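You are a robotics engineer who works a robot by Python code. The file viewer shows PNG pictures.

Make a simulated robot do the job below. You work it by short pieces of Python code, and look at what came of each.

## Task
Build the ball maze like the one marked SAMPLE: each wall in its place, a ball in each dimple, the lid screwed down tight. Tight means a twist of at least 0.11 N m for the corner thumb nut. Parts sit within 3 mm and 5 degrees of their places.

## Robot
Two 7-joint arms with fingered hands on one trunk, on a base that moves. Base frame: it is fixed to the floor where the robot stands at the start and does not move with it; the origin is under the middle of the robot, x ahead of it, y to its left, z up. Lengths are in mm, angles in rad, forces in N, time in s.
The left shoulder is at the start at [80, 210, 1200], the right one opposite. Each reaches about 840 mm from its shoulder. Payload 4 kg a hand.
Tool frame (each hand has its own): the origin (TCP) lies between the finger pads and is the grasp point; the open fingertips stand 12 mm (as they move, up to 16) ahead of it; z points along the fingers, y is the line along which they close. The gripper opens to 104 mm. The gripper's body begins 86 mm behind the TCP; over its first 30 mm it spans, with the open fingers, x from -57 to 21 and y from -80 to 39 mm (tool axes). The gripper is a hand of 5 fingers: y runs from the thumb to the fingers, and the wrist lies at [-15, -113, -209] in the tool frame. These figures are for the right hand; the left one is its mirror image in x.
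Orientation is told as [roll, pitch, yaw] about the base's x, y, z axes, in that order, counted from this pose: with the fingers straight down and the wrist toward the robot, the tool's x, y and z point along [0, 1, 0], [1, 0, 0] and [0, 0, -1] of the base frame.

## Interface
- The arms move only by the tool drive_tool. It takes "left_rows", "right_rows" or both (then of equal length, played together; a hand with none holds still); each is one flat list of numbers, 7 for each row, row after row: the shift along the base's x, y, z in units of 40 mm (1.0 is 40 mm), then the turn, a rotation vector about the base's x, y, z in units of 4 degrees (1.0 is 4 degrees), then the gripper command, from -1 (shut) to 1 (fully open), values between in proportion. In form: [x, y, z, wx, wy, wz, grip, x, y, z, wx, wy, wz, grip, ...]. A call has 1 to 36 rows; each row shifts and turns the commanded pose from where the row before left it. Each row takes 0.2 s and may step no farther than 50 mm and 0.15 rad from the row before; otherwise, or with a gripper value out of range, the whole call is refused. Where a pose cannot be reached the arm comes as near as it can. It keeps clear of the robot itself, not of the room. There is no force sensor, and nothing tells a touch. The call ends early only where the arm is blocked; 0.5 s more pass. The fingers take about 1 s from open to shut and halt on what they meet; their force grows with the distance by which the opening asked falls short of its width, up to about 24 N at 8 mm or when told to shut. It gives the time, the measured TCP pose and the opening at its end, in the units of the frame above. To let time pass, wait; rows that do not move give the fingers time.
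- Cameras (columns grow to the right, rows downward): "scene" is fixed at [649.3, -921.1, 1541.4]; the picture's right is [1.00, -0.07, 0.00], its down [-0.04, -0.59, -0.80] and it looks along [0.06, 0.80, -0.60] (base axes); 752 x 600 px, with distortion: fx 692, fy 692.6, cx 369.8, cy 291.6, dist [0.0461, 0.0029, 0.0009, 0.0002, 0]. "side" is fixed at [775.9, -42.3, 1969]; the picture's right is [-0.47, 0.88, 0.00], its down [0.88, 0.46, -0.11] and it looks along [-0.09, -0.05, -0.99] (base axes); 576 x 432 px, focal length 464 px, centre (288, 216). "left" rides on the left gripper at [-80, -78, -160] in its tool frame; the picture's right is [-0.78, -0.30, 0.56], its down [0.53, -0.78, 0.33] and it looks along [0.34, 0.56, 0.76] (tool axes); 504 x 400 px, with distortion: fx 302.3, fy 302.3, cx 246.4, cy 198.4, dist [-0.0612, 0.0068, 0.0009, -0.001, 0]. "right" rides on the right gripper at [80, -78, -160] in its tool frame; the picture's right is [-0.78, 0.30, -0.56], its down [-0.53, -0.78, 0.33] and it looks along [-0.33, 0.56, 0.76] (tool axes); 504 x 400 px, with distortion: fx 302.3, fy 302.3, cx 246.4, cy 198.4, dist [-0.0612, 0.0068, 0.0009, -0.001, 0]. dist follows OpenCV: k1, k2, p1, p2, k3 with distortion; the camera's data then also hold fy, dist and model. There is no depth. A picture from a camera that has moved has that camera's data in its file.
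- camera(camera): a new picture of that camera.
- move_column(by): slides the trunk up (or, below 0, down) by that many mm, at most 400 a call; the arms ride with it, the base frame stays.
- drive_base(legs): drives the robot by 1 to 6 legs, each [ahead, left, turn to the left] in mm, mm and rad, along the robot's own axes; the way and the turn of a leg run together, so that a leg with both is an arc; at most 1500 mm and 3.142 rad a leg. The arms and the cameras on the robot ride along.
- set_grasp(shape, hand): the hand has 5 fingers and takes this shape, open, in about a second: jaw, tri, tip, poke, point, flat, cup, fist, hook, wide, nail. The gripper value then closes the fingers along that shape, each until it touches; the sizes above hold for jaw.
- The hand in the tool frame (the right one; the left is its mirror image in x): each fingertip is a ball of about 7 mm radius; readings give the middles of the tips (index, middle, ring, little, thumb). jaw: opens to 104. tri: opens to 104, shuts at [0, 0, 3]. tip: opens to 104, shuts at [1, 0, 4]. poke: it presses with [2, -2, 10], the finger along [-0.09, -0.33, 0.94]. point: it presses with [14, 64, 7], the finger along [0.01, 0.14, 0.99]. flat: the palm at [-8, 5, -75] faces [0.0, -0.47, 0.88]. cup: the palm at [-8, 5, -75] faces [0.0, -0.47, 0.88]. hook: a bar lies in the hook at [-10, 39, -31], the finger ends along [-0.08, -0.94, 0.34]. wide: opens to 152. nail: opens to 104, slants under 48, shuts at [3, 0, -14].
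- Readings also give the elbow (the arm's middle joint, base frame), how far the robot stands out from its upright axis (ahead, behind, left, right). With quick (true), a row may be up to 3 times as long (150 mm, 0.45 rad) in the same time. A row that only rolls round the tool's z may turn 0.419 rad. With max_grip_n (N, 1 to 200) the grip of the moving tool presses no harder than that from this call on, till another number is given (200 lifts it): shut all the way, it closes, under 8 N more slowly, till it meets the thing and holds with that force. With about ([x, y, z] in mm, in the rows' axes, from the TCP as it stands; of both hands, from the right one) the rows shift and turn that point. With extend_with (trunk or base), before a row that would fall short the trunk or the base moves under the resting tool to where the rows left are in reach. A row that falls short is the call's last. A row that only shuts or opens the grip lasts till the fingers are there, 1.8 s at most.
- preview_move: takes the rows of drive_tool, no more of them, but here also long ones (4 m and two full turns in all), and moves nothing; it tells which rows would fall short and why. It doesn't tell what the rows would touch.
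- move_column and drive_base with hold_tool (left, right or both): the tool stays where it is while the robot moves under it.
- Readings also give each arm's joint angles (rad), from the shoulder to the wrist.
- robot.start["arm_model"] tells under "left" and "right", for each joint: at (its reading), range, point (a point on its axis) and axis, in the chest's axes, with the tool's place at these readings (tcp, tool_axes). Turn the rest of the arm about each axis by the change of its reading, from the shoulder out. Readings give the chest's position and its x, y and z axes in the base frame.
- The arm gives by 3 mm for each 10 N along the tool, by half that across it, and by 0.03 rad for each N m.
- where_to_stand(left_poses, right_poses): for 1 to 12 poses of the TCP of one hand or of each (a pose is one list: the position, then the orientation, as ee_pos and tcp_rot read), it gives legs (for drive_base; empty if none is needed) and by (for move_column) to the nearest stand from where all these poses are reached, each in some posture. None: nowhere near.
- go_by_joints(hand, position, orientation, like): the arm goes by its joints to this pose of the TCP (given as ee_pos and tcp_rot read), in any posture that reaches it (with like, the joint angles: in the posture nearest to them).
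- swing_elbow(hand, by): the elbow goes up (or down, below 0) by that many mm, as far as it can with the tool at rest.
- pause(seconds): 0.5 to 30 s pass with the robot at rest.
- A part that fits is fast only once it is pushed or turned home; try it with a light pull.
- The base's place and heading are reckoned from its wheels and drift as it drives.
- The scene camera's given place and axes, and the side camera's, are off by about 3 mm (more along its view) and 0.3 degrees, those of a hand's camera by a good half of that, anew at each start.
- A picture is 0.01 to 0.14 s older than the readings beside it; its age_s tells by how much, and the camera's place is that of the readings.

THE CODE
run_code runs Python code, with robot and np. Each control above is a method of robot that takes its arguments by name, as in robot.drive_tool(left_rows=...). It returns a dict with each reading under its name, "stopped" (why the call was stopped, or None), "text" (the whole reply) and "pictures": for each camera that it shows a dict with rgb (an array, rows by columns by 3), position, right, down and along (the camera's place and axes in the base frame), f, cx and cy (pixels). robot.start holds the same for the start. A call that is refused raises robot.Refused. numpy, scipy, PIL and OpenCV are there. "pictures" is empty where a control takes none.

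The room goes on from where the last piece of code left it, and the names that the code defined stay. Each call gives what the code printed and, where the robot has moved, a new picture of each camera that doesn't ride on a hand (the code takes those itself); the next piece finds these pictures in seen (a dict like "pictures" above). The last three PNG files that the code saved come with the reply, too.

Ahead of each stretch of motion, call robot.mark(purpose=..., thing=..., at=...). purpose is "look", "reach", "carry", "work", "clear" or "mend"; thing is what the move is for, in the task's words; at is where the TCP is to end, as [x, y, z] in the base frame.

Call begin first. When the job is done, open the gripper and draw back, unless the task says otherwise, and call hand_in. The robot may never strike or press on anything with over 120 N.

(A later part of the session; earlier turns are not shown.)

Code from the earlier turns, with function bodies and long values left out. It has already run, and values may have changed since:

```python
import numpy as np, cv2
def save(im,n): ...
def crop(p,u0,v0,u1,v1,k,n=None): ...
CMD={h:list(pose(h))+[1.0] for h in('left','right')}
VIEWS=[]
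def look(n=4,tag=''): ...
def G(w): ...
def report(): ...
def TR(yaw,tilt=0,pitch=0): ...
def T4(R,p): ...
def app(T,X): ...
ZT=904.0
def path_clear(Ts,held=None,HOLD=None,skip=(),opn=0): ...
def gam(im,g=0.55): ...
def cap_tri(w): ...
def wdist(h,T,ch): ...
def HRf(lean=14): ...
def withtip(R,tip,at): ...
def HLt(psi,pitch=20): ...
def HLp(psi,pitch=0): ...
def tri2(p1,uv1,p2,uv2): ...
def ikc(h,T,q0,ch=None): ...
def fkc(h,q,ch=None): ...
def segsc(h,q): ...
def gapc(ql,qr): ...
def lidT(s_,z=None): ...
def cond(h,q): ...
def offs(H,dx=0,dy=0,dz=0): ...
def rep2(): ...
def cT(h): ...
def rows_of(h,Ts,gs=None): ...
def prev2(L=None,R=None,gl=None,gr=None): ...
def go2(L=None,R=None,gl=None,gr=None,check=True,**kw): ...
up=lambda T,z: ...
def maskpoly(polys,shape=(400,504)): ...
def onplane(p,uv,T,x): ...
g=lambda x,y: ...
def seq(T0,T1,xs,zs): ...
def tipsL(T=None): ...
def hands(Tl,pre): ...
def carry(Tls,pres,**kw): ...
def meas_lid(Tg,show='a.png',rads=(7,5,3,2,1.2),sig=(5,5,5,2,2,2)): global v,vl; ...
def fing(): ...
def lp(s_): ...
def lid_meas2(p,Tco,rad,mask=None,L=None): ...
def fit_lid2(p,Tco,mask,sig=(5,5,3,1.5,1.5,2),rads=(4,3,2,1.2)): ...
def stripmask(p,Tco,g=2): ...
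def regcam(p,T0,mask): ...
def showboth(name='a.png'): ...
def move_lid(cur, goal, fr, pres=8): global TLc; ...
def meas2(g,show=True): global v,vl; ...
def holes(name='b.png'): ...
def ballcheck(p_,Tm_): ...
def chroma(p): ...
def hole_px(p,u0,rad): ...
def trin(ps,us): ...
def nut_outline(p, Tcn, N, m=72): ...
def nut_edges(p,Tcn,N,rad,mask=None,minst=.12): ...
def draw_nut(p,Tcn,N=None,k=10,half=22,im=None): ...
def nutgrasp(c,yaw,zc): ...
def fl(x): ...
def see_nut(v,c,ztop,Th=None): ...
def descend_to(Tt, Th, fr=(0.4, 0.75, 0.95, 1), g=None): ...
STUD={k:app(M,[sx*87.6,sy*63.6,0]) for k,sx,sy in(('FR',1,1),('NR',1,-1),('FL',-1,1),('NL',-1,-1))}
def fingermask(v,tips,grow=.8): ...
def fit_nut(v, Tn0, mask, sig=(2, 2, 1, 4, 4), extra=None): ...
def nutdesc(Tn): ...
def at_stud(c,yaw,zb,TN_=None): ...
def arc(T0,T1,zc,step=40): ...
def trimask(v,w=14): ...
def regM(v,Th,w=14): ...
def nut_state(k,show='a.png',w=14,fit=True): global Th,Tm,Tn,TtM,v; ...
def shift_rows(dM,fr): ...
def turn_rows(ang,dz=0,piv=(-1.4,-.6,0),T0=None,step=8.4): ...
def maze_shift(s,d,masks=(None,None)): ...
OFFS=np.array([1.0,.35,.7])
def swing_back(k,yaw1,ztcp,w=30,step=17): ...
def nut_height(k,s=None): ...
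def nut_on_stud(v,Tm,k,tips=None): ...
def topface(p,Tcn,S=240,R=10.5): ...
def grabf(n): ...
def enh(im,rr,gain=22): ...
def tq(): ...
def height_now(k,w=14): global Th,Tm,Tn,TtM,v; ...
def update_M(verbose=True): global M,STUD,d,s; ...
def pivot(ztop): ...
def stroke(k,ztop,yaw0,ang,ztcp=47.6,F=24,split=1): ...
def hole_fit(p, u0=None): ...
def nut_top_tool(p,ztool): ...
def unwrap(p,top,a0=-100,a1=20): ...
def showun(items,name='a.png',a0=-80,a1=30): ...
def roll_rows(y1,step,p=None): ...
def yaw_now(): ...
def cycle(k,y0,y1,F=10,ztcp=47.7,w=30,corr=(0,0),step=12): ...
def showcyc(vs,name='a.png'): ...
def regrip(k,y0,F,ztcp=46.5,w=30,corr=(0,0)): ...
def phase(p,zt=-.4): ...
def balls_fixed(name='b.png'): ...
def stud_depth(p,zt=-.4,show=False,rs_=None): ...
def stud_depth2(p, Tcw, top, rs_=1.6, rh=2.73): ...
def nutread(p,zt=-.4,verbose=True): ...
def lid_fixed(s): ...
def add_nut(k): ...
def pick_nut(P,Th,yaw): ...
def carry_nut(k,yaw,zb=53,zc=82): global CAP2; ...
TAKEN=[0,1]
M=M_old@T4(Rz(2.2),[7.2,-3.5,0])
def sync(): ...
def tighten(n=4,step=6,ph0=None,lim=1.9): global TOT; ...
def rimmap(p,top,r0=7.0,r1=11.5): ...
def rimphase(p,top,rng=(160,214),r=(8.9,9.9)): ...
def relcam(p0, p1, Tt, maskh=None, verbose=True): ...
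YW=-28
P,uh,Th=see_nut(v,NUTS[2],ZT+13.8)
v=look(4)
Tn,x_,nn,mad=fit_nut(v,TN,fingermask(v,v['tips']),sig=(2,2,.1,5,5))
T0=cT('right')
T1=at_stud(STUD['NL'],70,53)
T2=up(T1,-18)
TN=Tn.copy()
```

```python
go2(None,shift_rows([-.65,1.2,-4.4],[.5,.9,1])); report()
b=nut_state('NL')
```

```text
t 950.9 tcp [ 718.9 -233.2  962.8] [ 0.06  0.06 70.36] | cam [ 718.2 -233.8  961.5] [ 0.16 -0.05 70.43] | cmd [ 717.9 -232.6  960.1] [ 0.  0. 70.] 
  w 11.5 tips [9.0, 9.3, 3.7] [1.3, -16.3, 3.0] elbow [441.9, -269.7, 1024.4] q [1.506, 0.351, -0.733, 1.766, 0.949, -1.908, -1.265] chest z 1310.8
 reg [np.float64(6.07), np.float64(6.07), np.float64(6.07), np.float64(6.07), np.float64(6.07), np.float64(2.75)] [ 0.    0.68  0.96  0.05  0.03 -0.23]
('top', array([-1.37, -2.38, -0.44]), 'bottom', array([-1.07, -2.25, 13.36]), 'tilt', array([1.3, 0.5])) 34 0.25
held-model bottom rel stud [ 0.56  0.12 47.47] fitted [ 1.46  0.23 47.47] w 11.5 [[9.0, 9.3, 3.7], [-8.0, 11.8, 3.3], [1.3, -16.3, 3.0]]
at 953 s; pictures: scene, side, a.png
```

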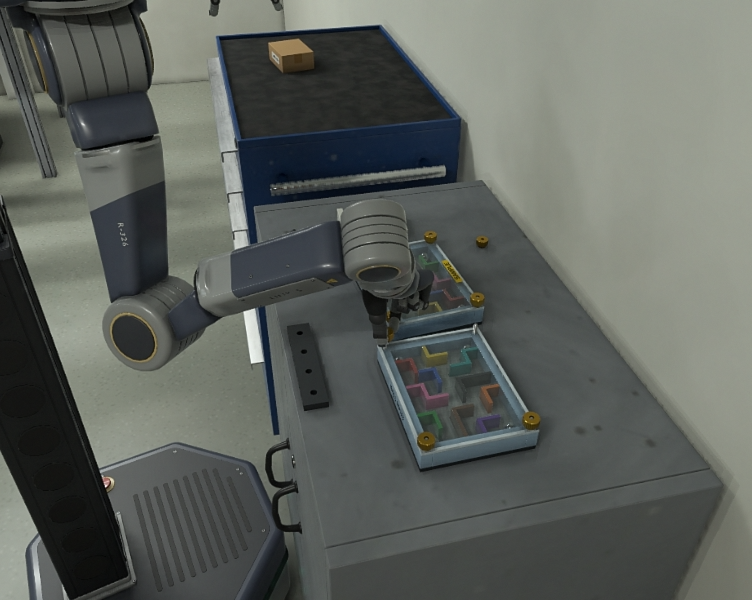

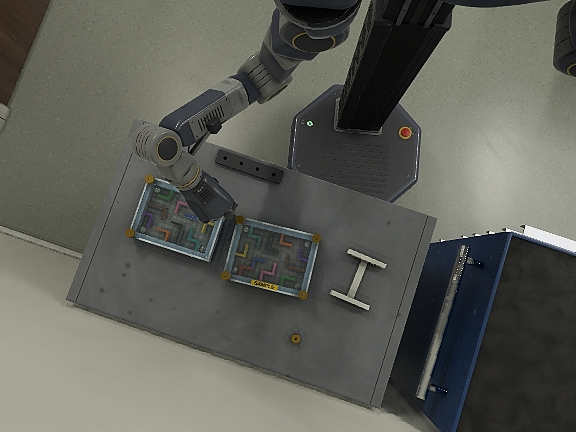

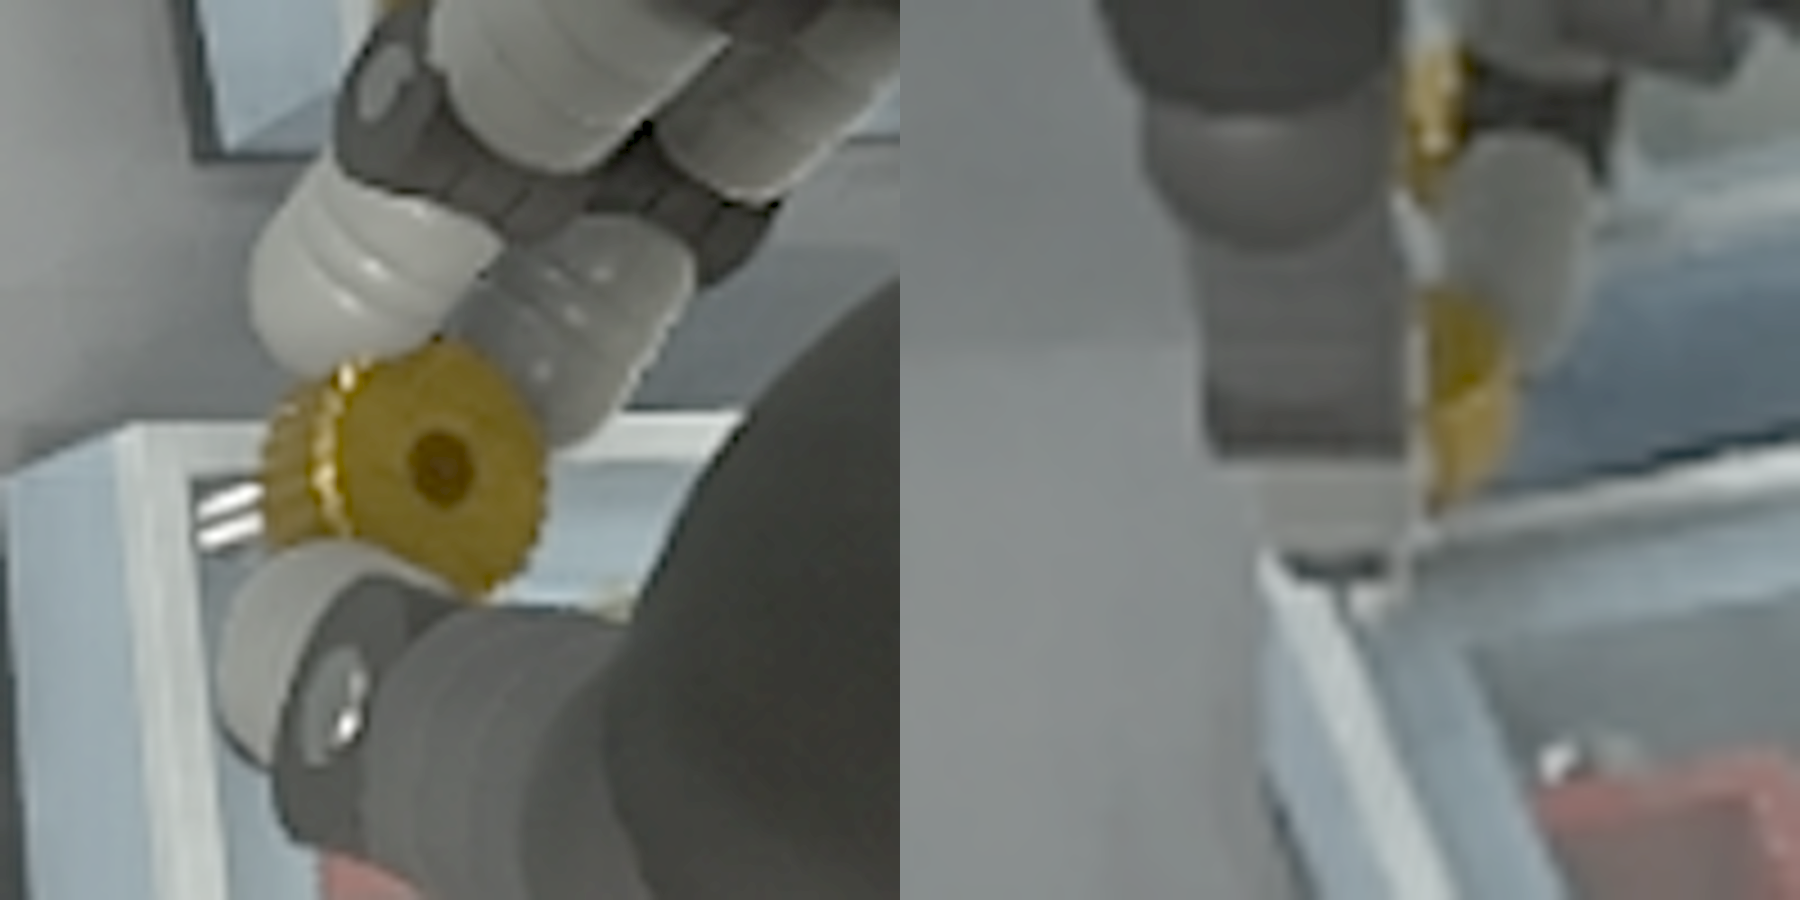

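```python
TN=Tn.copy()
T0=cT('right'); T1=T0.copy(); T1[:3,3]+=M[:3,:3]@np.array([-1.4,-.1,-5.0])
go2(None,seq(T0,T1,[.8,1,1,1,1],[0,.08,.45,.85,1])); report()
b=nut_state('NL')
```

```text
t 956.8 tcp [ 717.7 -231.5  956.1] [ 0.06  0.06 70.36] | cam [ 718.1 -232.   956.8] [ 0.06 -0.07 70.33] | cmd [ 717.5 -231.2  955.1] [ 0.  0. 70.] 
  w 9.3 tips [9.0, 9.3, 3.7] [0.3, -15.4, 3.4] elbow [440.2, -266.2, 1024.5] q [1.508, 0.337, -0.737, 1.765, 0.934, -1.899, -1.276] chest z 1310.8
 reg [np.float64(5.97), np.float64(5.97), np.float64(5.97), np.float64(5.97), np.float64(5.97), np.float64(5.97)] [ 0.    0.16  0.2   0.01  0.04 -0.33]
('top', array([-1.08, -1.75, -0.46]), 'bottom', array([-0.79, -2.34, 13.33]), 'tilt', array([ 1.2, -2.4])) 33 0.23
held-model bottom rel stud [-0.38  0.04 42.21] fitted [-0.43 -0.24 42.24] w 9.3 [[9.0, 9.3, 3.7], [-9.2, 11.9, 4.1], [0.3, -15.4, 3.4]]
at 959 s; pictures: scene, side, a.png
```

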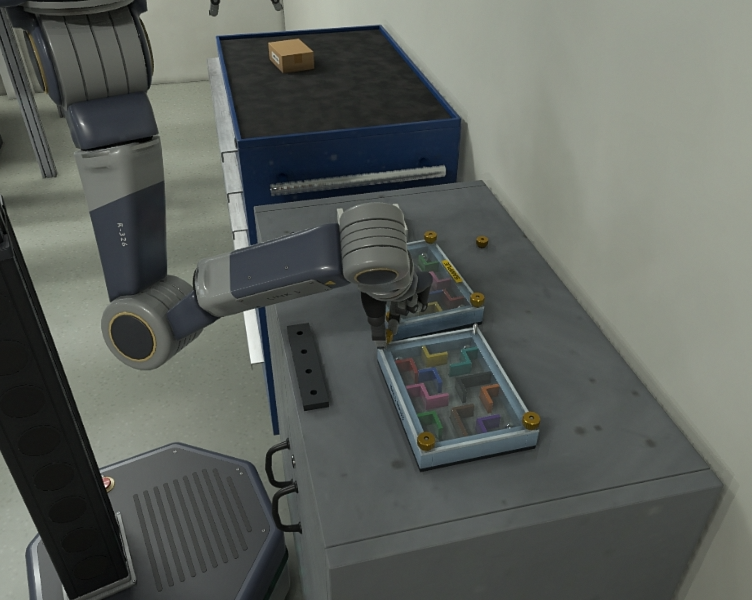

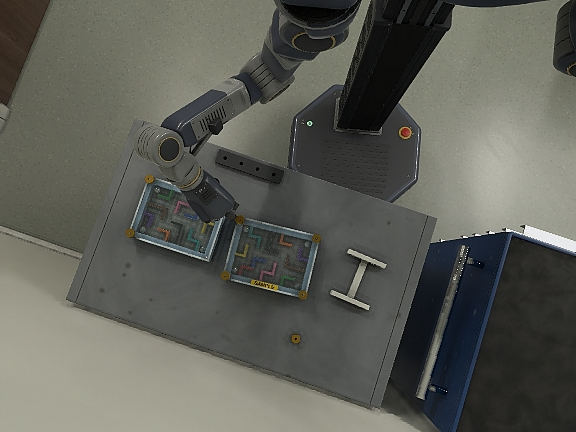

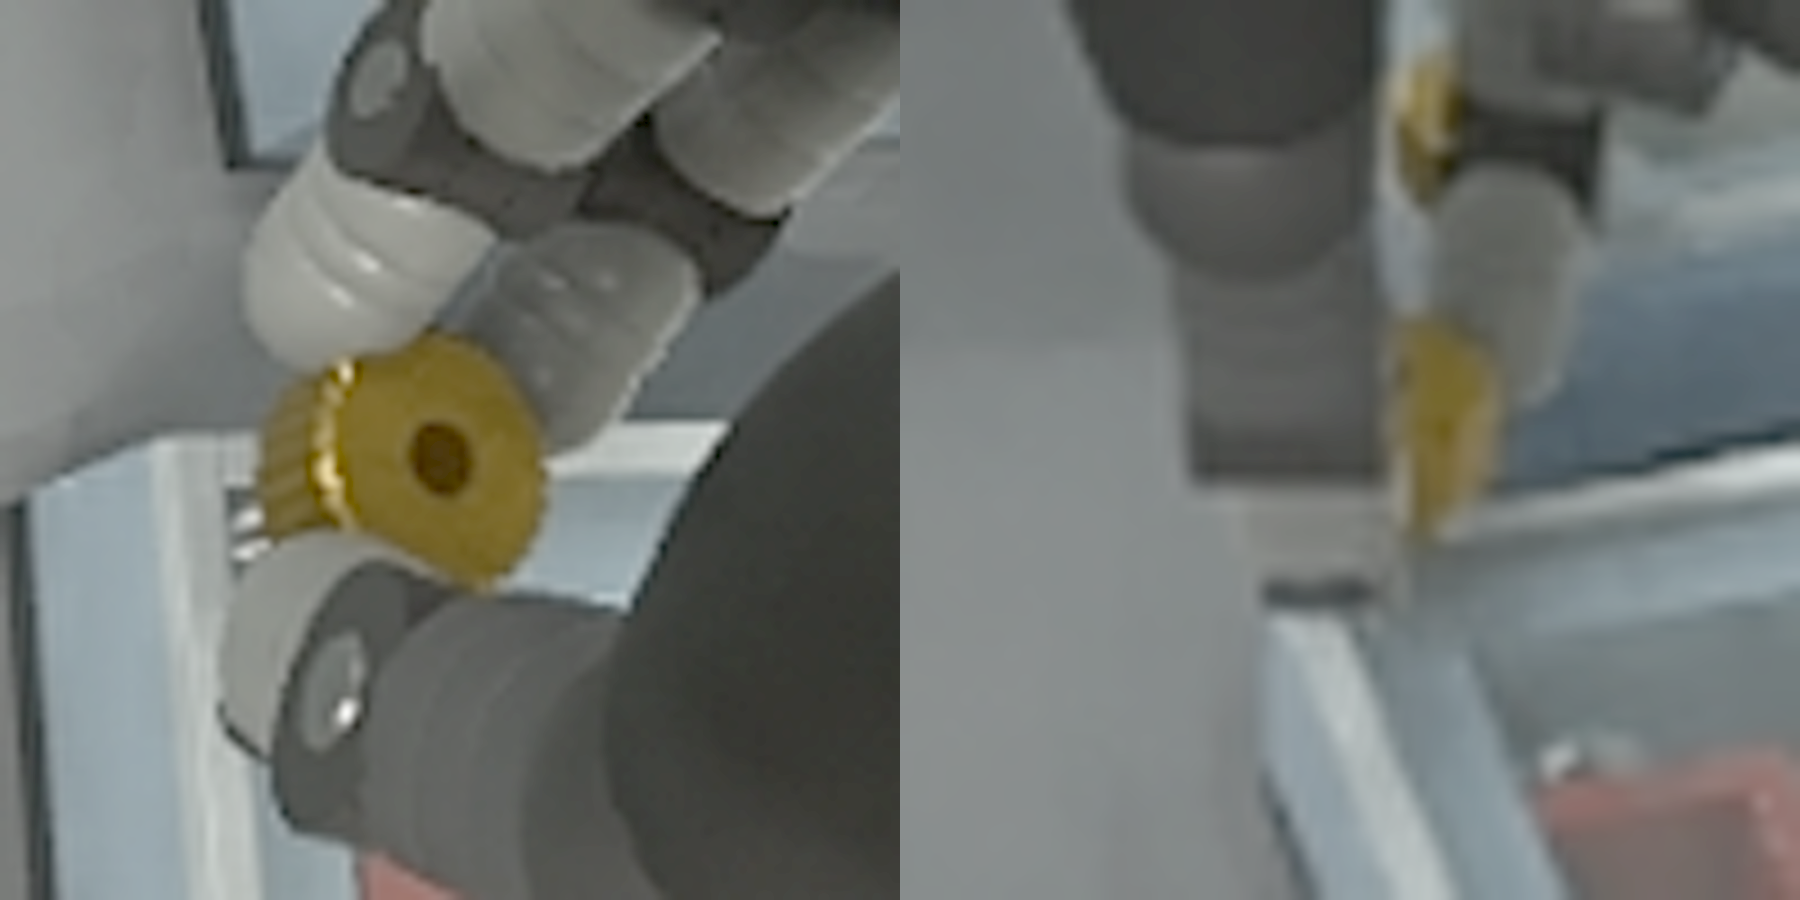

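```python
go2(None,shift_rows([.3,.15,-7.0],[.3,.7,.92,1])); report()
b=nut_state('NL',show='b.png'); nutread(v)
assert b[2]<37.2 and abs(Tn[2,3]-TN[2,3])<1
robot.mark(purpose='work',thing='corner thumb nut',at=[float(x) for x in CMD['right'][0]])
top=app(Tn,[0,0,13.8]); print(top)
Ts=turn_rows(-170,0,piv=(top[0]*.85,top[1]*.85,0)); Ts=[up(T,-1.0*min(1,(i+1)/3)) for i,T in enumerate(Ts)]
go2(None,Ts); report(); TOT=170
v=look(3); nutread(v)
save(gam(crop(v,195,205,295,305,9)),'a.png')
```

```text
t 962.2 tcp [ 719.8 -232.6  949.6] [ 0.06  0.06 70.36] | cam [ 718.7 -233.2  950. ] [-0.04  0.02 70.34] | cmd [ 717.7 -231.5  948.1] [ 0.  0. 70.] 
  w 11.4 tips [8.2, 9.3, 4.0] [0.3, -15.4, 3.4] elbow [441.7, -263.6, 1019.2] q [1.511, 0.325, -0.74, 1.751, 0.922, -1.885, -1.295] chest z 1310.8
 reg [np.float64(5.78), np.float64(5.78), np.float64(5.78), np.float64(5.78), np.float64(5.78), np.float64(2.86)] [ 0.01  0.91  0.43 -0.01  0.08 -0.56]
('top', array([-1.6 , -2.44, -0.44]), 'bottom', array([-1.16, -1.92, 13.34]), 'tilt', array([1.8, 2.1])) 32 0.2
held-model bottom rel stud [ 1.17  0.1  35.24] fitted [ 0.92  0.35 35.26] w 11.4 [[8.2, 9.3, 4.0], [-9.2, 11.9, 4.1], [0.3, -15.4, 3.4]]
  yaw 70.4  depth 3.35  knurl in hand 12.6  in room 8.9  amp 0.055 [-1.72 -2.33]
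[-1.59877376 -2.43768486 -0.44206995]
t 970.1 tcp [ 720.1 -234.9  949.5] [  0.     0.   -99.58] | cam [ 720.3 -236.5  948.5] [ -0.07  -0.15 -99.58] | cmd [ 719.3 -236.2  947.1] [   0.    0. -100.] 
  w 9.7 tips [9.3, 9.6, 3.3] [0.3, -15.4, 3.4] elbow [457.9, -119.3, 1021.8] q [-0.438, 0.297, 0.738, 1.778, -0.929, -2.009, 1.445] chest z 1310.4
  yaw -99.6  depth 2.61  knurl in hand 4.1  in room 10.4  amp 0.019 [-1.22 -1.81]
at 971 s; pictures: scene, side, b.png, a.png
```

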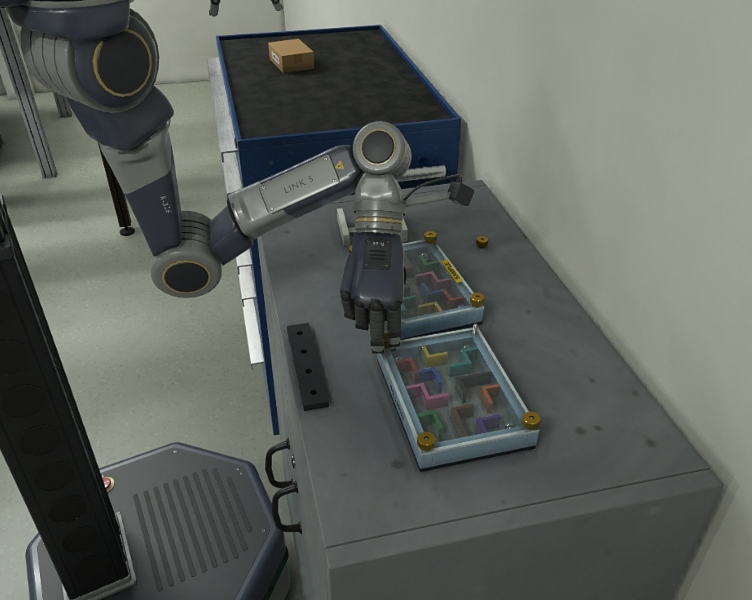

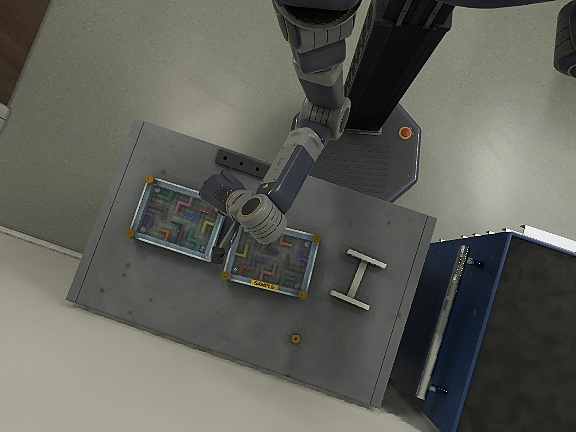

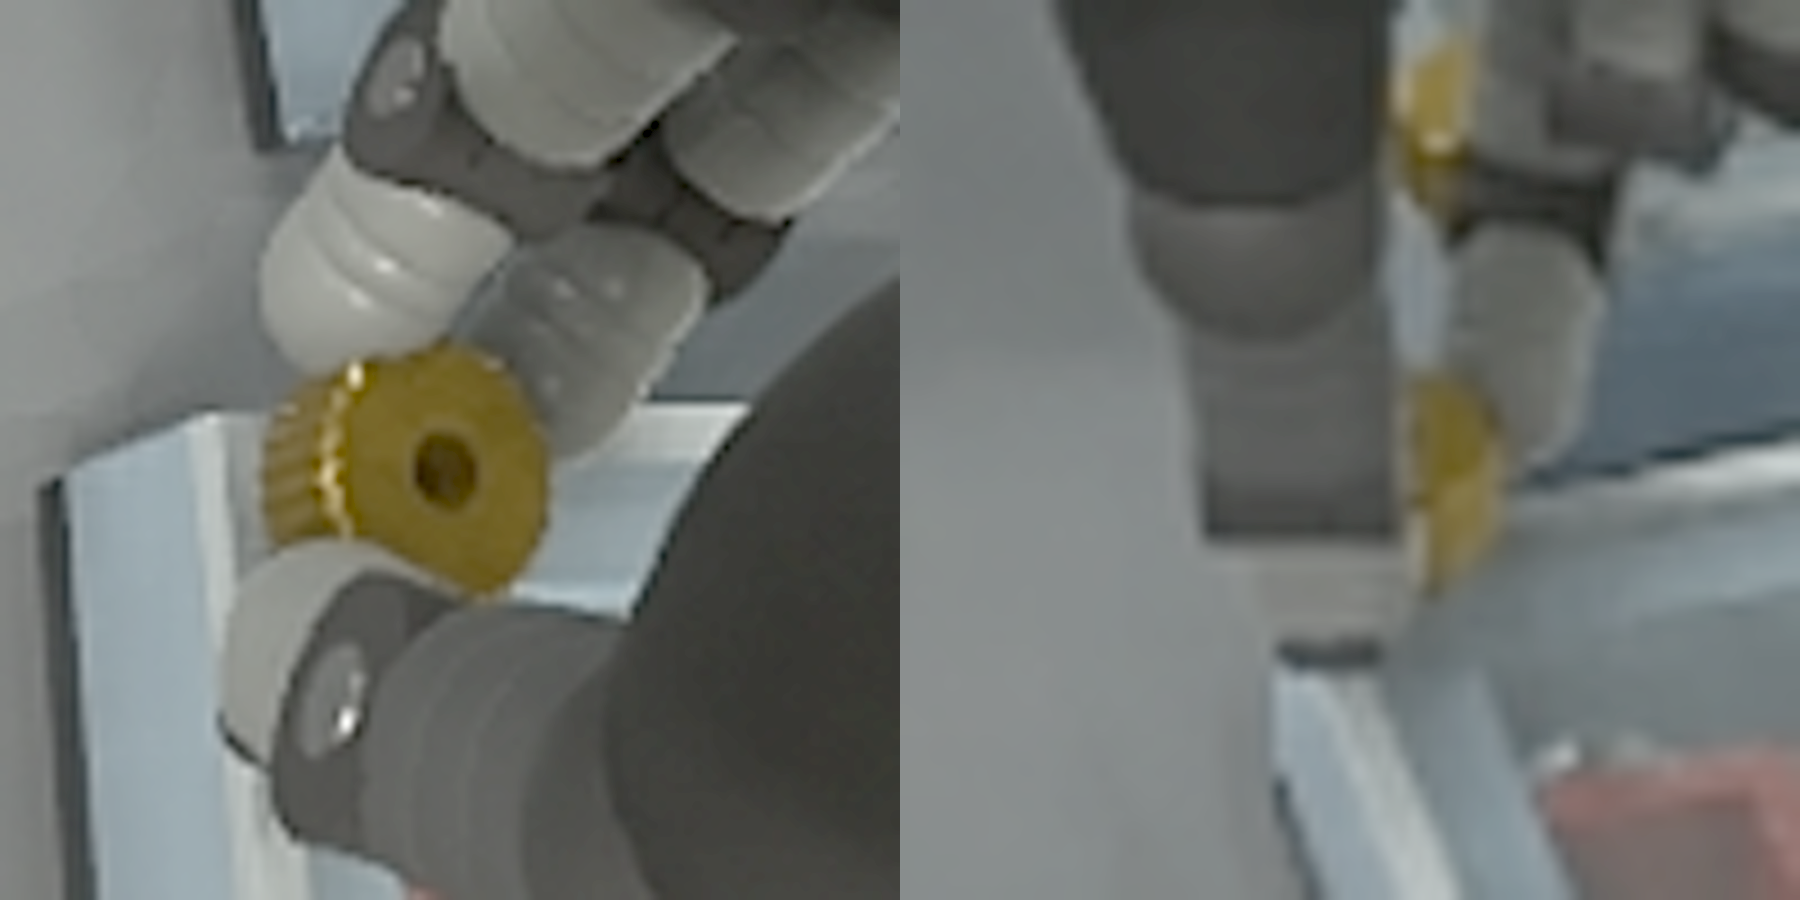

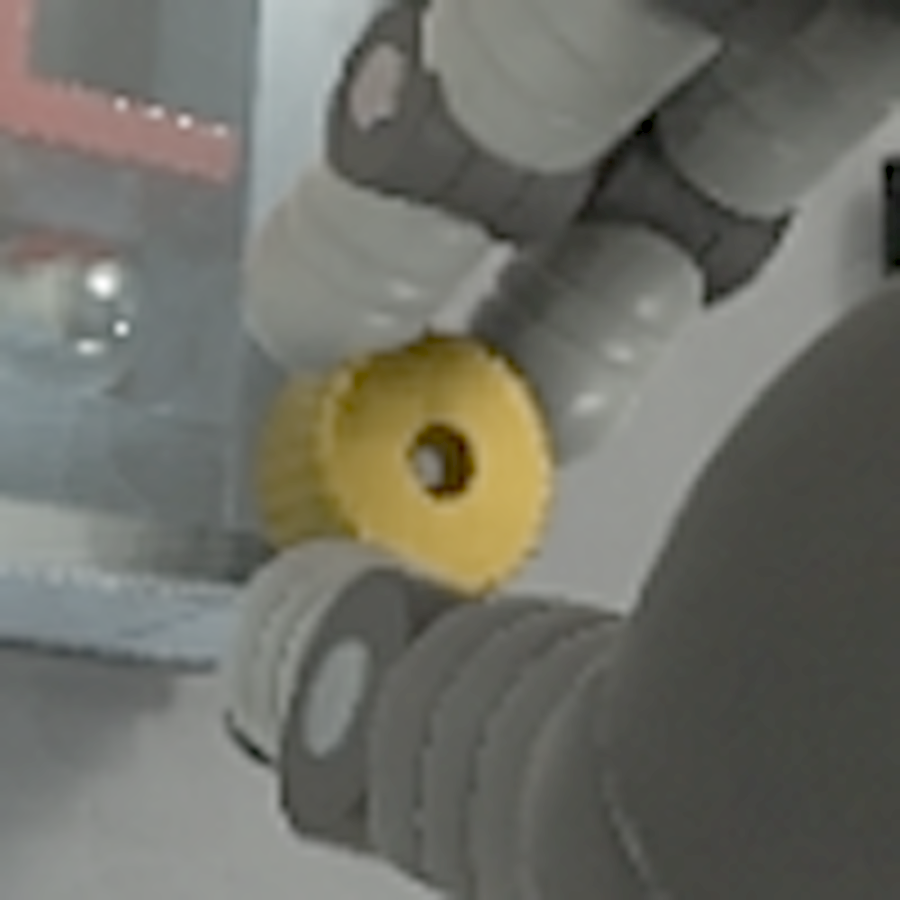

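```python
STUD['NL'][:2]=[719.4,-234.0]
def cycle(k,y0,y1,F=10,ztcp=46.0,w=30,corr=(0,0),step=12,back=20):
    c=STUD[k]; p=np.array([c[0]+corr[0],c[1]+corr[1],ZT+ztcp])-OFFS
    go2(None,[cT('right')],None,[G(w)],check=False)
    Ts=roll_rows(y0,back,p); Ts[0]=T4(TR(yaw_now()+6),p); go2(None,Ts)
    va=look(2); t=nutread(va)[2]
    if np.hypot(t[0],t[1])>2.6: raise RuntimeError('off centre')
    go2(None,[cT('right')],None,[-1],check=False,max_grip_n=F); tq()
    go2(None,roll_rows(y1,step)); tq(); vc=look(3); nutread(vc)
    return va,vc
va,vc=cycle('NL',70,-100,10,ztcp=46.5,w=29,back=14); TOT+=170; report()
save(gam(np.hstack([crop(p,175,185,315,325,6) for p in(va,vc)])),'a.png')
```

```text
yaw 70.1  depth 1.82  knurl in hand 9.6  in room 6.2  amp 0.031 [0.28 0.11]
t 979.9 yaw cmd 70.0 lag 0.19 tcp-cmd [1.5 0.4 2.2] w 13.6 [[9.1, 11.7, 4.0], [-8.7, 12.1, 4.6], [-0.4, -14.6, 2.2]]
t 983.9 yaw cmd -100.0 lag -0.09 tcp-cmd [-0.1 -0.8  2.3] w 12.3 [[8.8, 10.7, 4.0], [-10.4, 10.6, 4.7], [-0.4, -14.6, 2.2]]
  yaw -100.2  depth 2.65  knurl in hand 7.3  in room 0.8  amp 0.021 [-0.05 -0.86]
t 983.9 tcp [ 717.8 -234.6  949. ] [   0.     -0.17 -100.15] | cam [ 718.8 -235.7  948.4] [ -0.01  -0.24 -99.86] | cmd [ 718.4 -234.4  946.4] [   0.    0. -100.] 
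  w 12.3 tips [8.8, 10.7, 4.0] [-0.4, -14.6, 2.2] elbow [458.6, -120.5, 1015.3] q [-0.45, 0.298, 0.749, 1.775, -0.934, -2.012, 1.454] chest z 1309.5
at 985 s; pictures: scene, side, a.png
```

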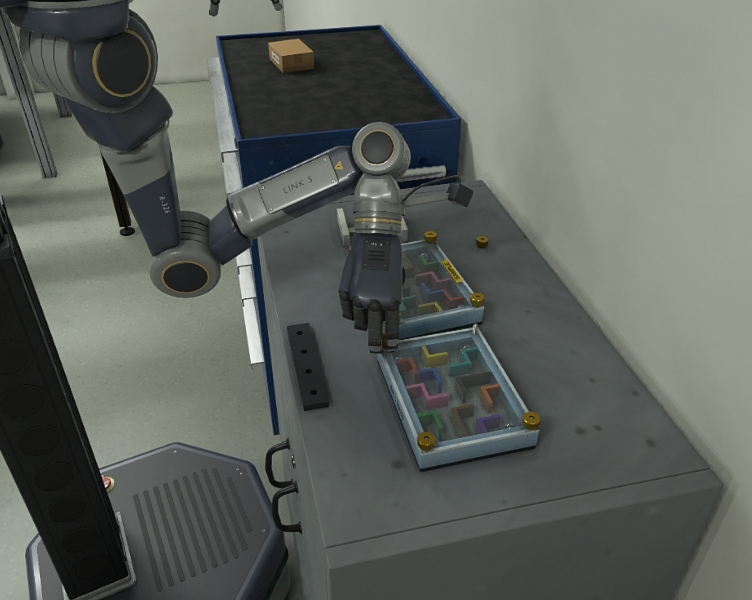

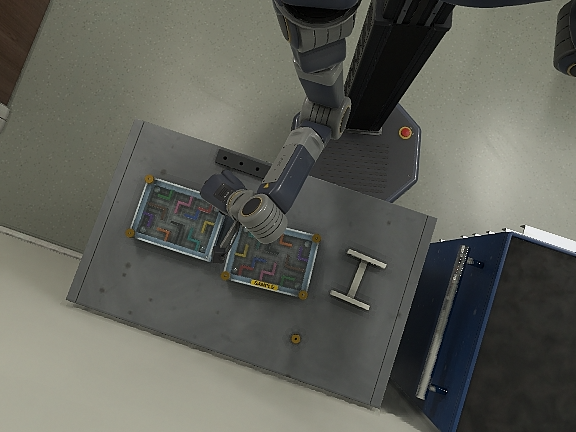

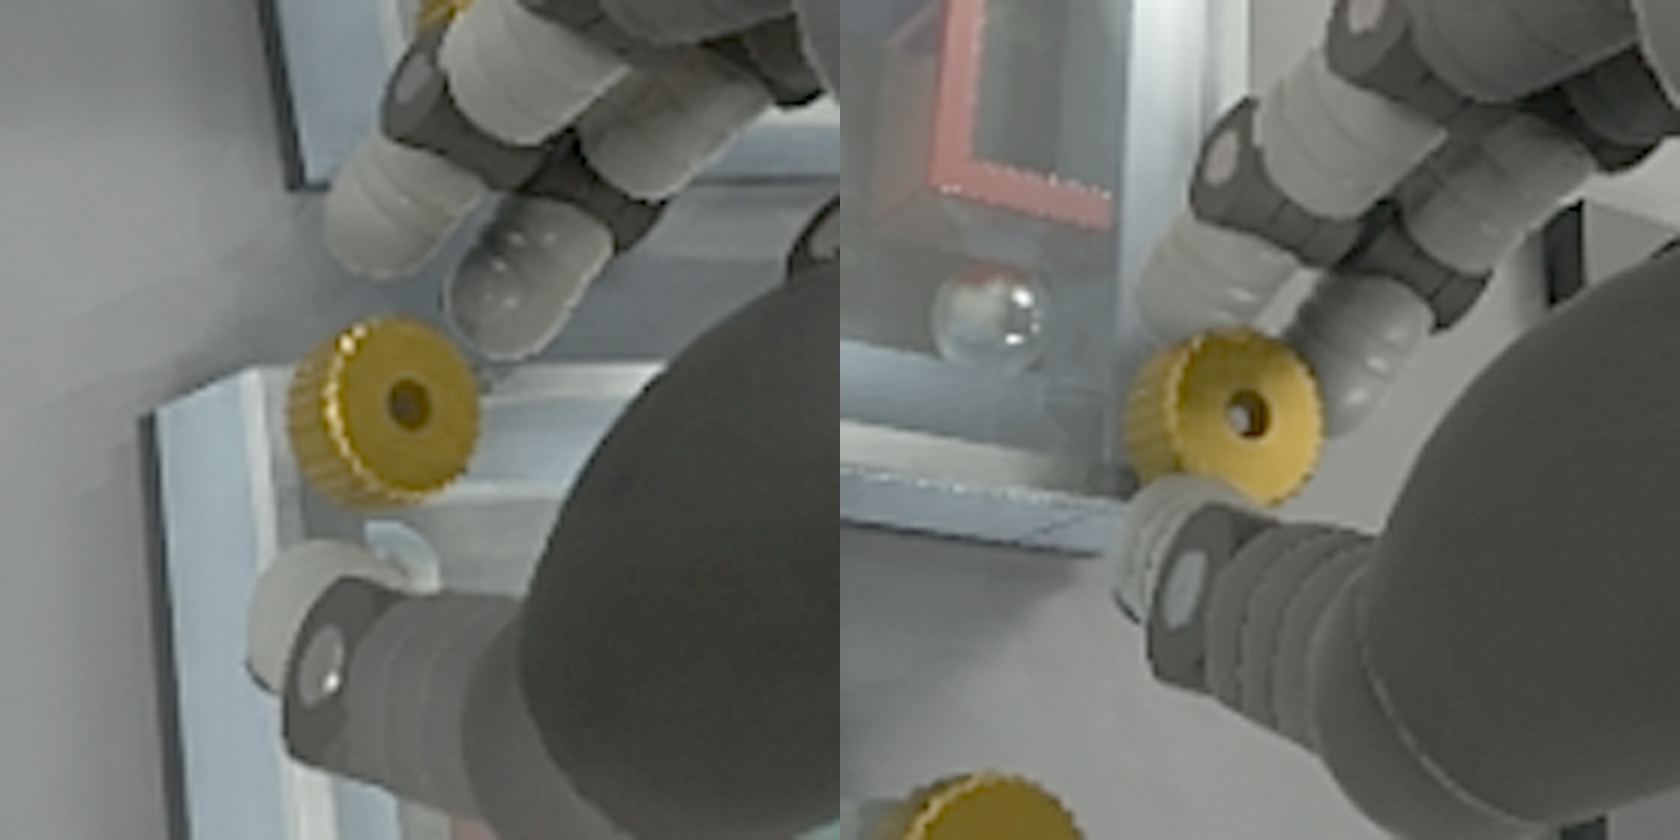

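```python
ims=[]
for i in range(2):
    va,vc=cycle('NL',70,-100,10,ztcp=46.0,w=29,back=16); TOT+=170; ims+=[va,vc]
print(TOT)
save(gam(np.hstack([crop(p,205,215,275,285,6) for p in ims])),'a.png')
```

```text
yaw 70.5  depth 1.99  knurl in hand 11.0  in room 7.2  amp 0.030 [ 0.11 -0.22]
t 994.1 yaw cmd 70.0 lag 0.31 tcp-cmd [0.4 0.4 2. ] w 13.0 [[9.8, 11.3, 3.9], [-9.3, 12.4, 4.1], [-0.6, -14.9, 3.3]]
t 998.1 yaw cmd -100.0 lag 0.31 tcp-cmd [-0.1 -0.2  2.4] w 10.8 [[9.3, 12.0, 5.0], [-9.1, 11.8, 4.6], [-0.6, -14.9, 3.3]]
  yaw -99.6  depth 2.31  knurl in hand 10.6  in room 3.6  amp 0.032 [ 0.49 -0.03]
  yaw 70.0  depth 1.92  knurl in hand 0.3  in room 10.3  amp 0.039 [ 0.37 -0.19]
t 1006.5 yaw cmd 70.0 lag -0.04 tcp-cmd [ 0.6 -0.2 -0. ] w 13.5 [[9.7, 13.2, 4.4], [-8.5, 11.1, 2.8], [0.1, -14.4, 3.1]]
t 1010.4 yaw cmd -100.0 lag 0.39 tcp-cmd [ 0.3 -0.8  1.8] w 11.8 [[9.0, 12.0, 4.9], [-8.4, 12.2, 4.4], [0.7, -15.4, 3.3]]
  yaw -99.6  depth 1.87  knurl in hand 9.2  in room 2.2  amp 0.026 [ 0.56 -0.04]
680
at 1011 s; pictures: scene, side, a.png
```

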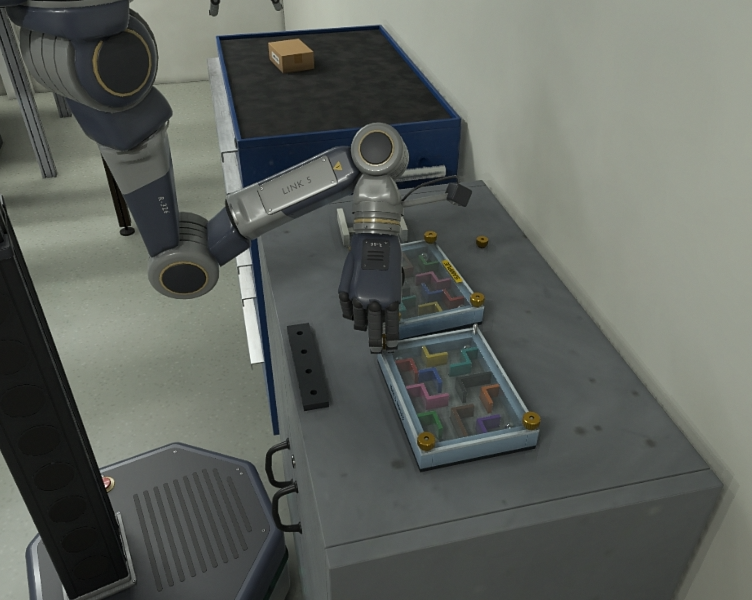

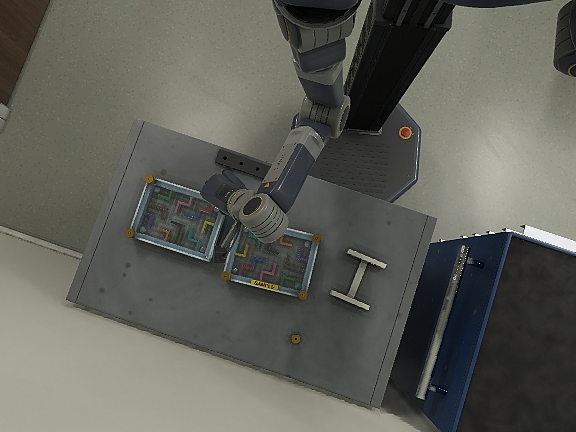

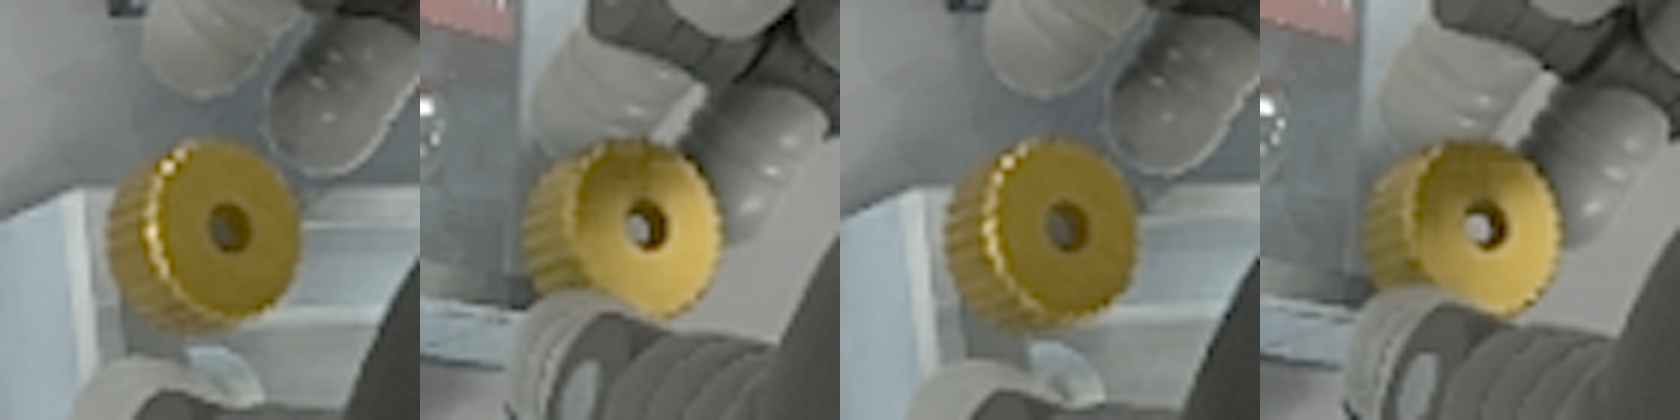

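```python
ims=[]
for i in range(2):
    va,vc=cycle('NL',70,-100,10,ztcp=46.0,w=29,back=18); TOT+=170; ims+=[va,vc]
print(TOT)
save(gam(np.hstack([crop(p,205,215,275,285,6) for p in ims])),'a.png')
```

```text
yaw 70.7  depth 1.50  knurl in hand 12.5  in room 8.4  amp 0.027 [-0.88 -0.2 ]
t 1020.4 yaw cmd 70.0 lag 0.38 tcp-cmd [ 0.8 -0.1  0.7] w 12.2 [[9.1, 11.3, 4.0], [-8.8, 12.7, 4.2], [0.0, -14.9, 3.8]]
t 1024.1 yaw cmd -100.0 lag 0.11 tcp-cmd [-0.8 -0.4  1.7] w 12.6 [[8.2, 13.4, 3.5], [-8.7, 11.8, 4.3], [0.4, -13.9, 3.0]]
  yaw -99.9  depth 1.38  knurl in hand 0.4  in room 7.0  amp 0.024 [0.08 0.08]
  yaw 70.4  depth 1.36  knurl in hand 3.0  in room 12.6  amp 0.019 [-0.   -0.36]
t 1032.6 yaw cmd 70.0 lag 0.24 tcp-cmd [ 0.7 -1.   1.4] w 12.0 [[9.2, 13.0, 3.8], [-8.6, 13.3, 4.5], [0.1, -14.9, 3.1]]
t 1036.6 yaw cmd -100.0 lag 0.16 tcp-cmd [ 0.6 -0.   1. ] w 12.8 [[8.0, 13.6, 4.1], [-9.1, 12.9, 2.6], [1.8, -14.2, 3.5]]
  yaw -99.9  depth 0.98  knurl in hand 7.8  in room 1.0  amp 0.018 [-0.11  0.6 ]
1020
at 1037 s; pictures: scene, side, a.png
```

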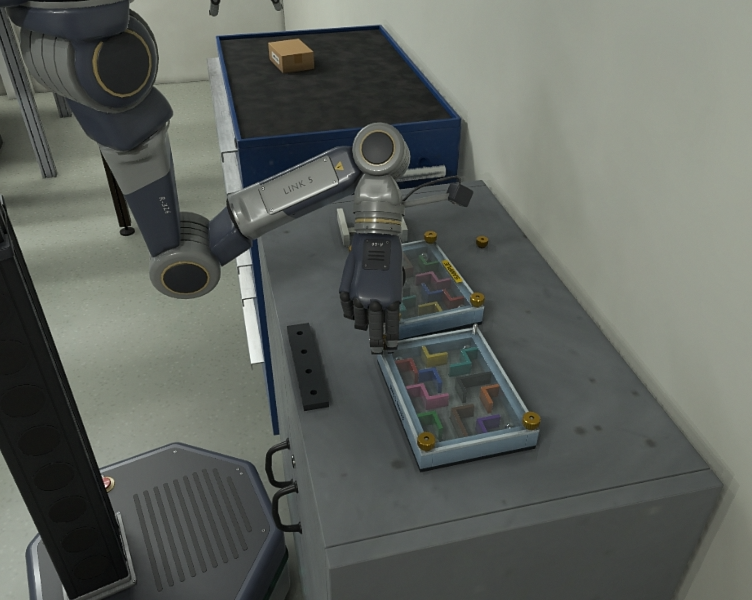

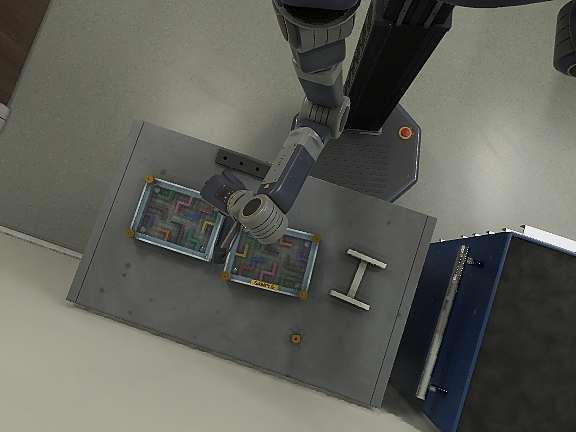

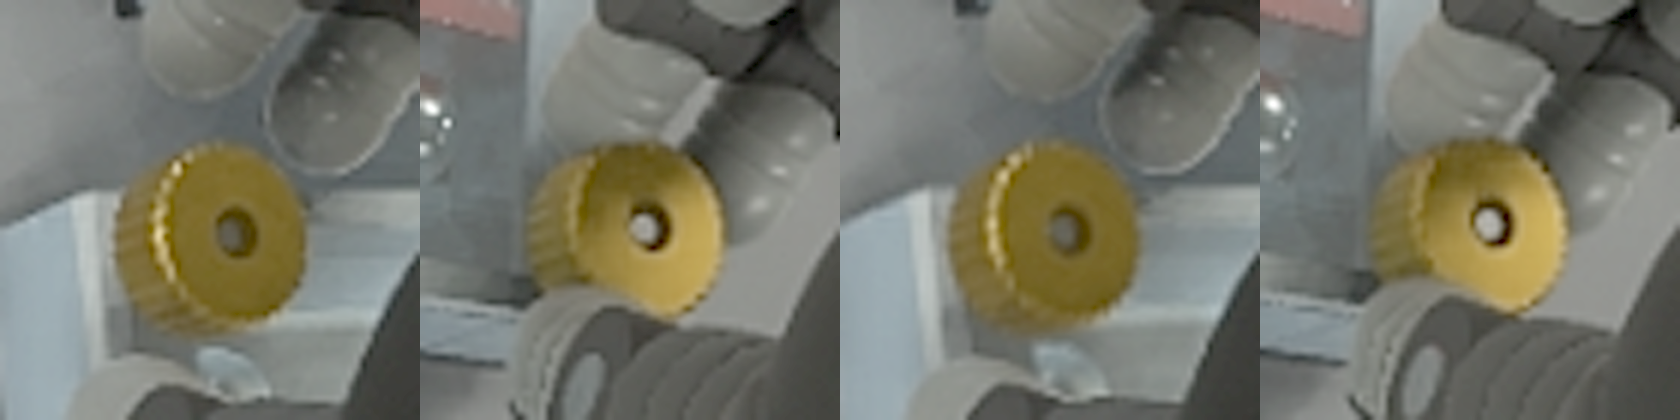

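```python
def phases(p):
    r_=nutread(p); a=rimphase(p,r_[2]); print('     rim',float(a[0]),float(a[1])); return r_,a
def tighten(n=4,step=6,ph0=None,lim=1.9):
    global TOT
    ims=[]; still=0; out=[]
    for i in range(n):
        go2(None,[T4(TR(yaw_now()-step),CMD['right'][0])]); tq(); p=look(4); r_,a=phases(p); ims.append(p); TOT+=step
        if ph0 is not None:
            dph=(a[0]-ph0+3.5)%13.33-3.5; out.append(float(round(dph,1))); still=still+1 if dph<step*.55 else 0
        ph0=a[0]
        if abs(r_[2][0])>lim or still>=2: break
    print('followed',out); save(gam(np.hstack([crop(p,205,215,275,285,6) for p in ims[-4:]])),'a.png'); return ph0
va=regrip('NL',70,23,ztcp=45.7,w=29); vb=look(3); phases(va); phases(vb)
go2(None,roll_rows(-10,10)); tq(); vc=look(4); r_,a=phases(vc); ph=a[0]; TOT+=80
save(gam(np.hstack([crop(p,195,205,295,305,6) for p in(va,vb,vc)])),'a.png')
```

```text
t 1046.8 yaw cmd 70.0 lag 0.39 tcp-cmd [ 1.6 -0.9  2.1] w 10.2 [[8.2, 12.0, 4.4], [-6.3, 12.8, 4.3], [0.4, -14.4, 3.0]]
  yaw 70.5  depth 1.03  knurl in hand 11.2  in room 7.3  amp 0.033 [ 0.2  -0.04]
     rim 2.6 5.4
  yaw 70.4  depth 1.13  knurl in hand 11.9  in room 8.2  amp 0.052 [ 0.17 -0.  ]
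     rim 3.4 4.3
t 1051.0 yaw cmd -10.0 lag 0.5 tcp-cmd [-0.9 -1.6  0.4] w 10.2 [[8.5, 13.3, 4.4], [-10.0, 9.1, 3.3], [-0.6, -12.7, 2.1]]
  yaw -9.5  depth 0.90  knurl in hand 5.0  in room 1.1  amp 0.003 [1.93 0.99]
     rim 3.7 2.9
at 1052 s; pictures: scene, side, a.png
```

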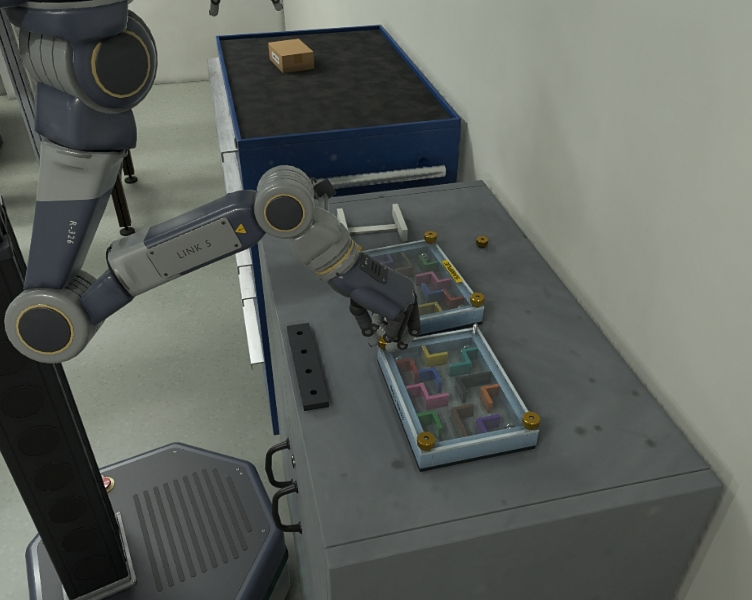

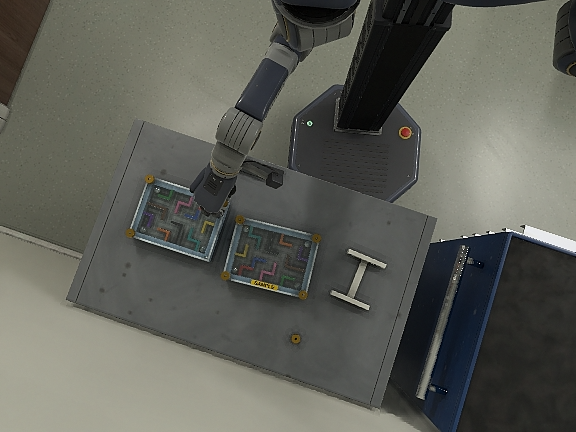

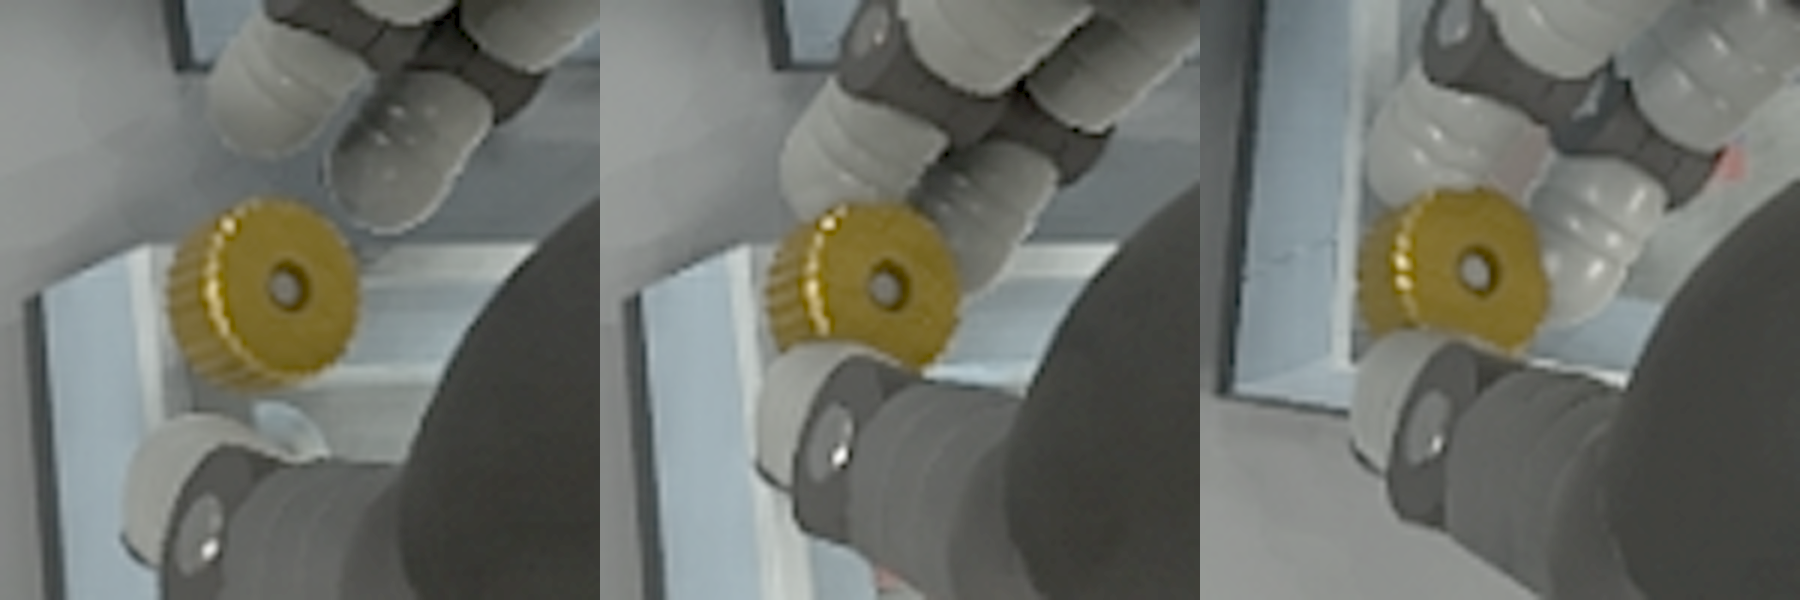

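```python
va=regrip('NL',60,23,ztcp=45.7,w=29); vb=look(3); phases(va); r_,a=phases(vb); ph=a[0]
assert abs(r_[2][0])<1.5
ph=tighten(5,7,ph)
```

```text
t 1059.4 yaw cmd 60.0 lag 0.1 tcp-cmd [-1.   0.1  0.7] w 10.5 [[9.4, 12.2, 4.4], [-8.7, 12.7, 4.2], [0.6, -13.1, 3.8]]
  yaw 60.3  depth 0.74  knurl in hand 2.9  in room 9.3  amp 0.030 [-0.46 -0.48]
     rim 5.3 3.4
  yaw 60.0  depth 0.62  knurl in hand 4.5  in room 11.1  amp 0.039 [-1.11  0.3 ]
     rim 5.6 9.6
t 1061.7 yaw cmd 53.0 lag 0.27 tcp-cmd [-0.   0.9  1.6] w 9.4 [[9.2, 10.9, 4.3], [-10.2, 11.4, 3.5], [0.0, -12.9, 3.3]]
  yaw 53.2  depth 1.05  knurl in hand 5.1  in room 5.2  amp 0.040 [-1.29  0.78]
     rim 2.4 6.2
t 1063.9 yaw cmd 46.0 lag 0.49 tcp-cmd [1.3 0.6 1.4] w 9.6 [[9.2, 10.9, 4.3], [-9.3, 13.2, 3.7], [-1.0, -12.6, 1.7]]
  yaw 46.5  depth 0.92  knurl in hand 2.0  in room 8.8  amp 0.028 [-2.12  0.89]
     rim 5.1 7.8
followed [-3.2, 2.7]
at 1065 s; pictures: scene, side, a.png
```

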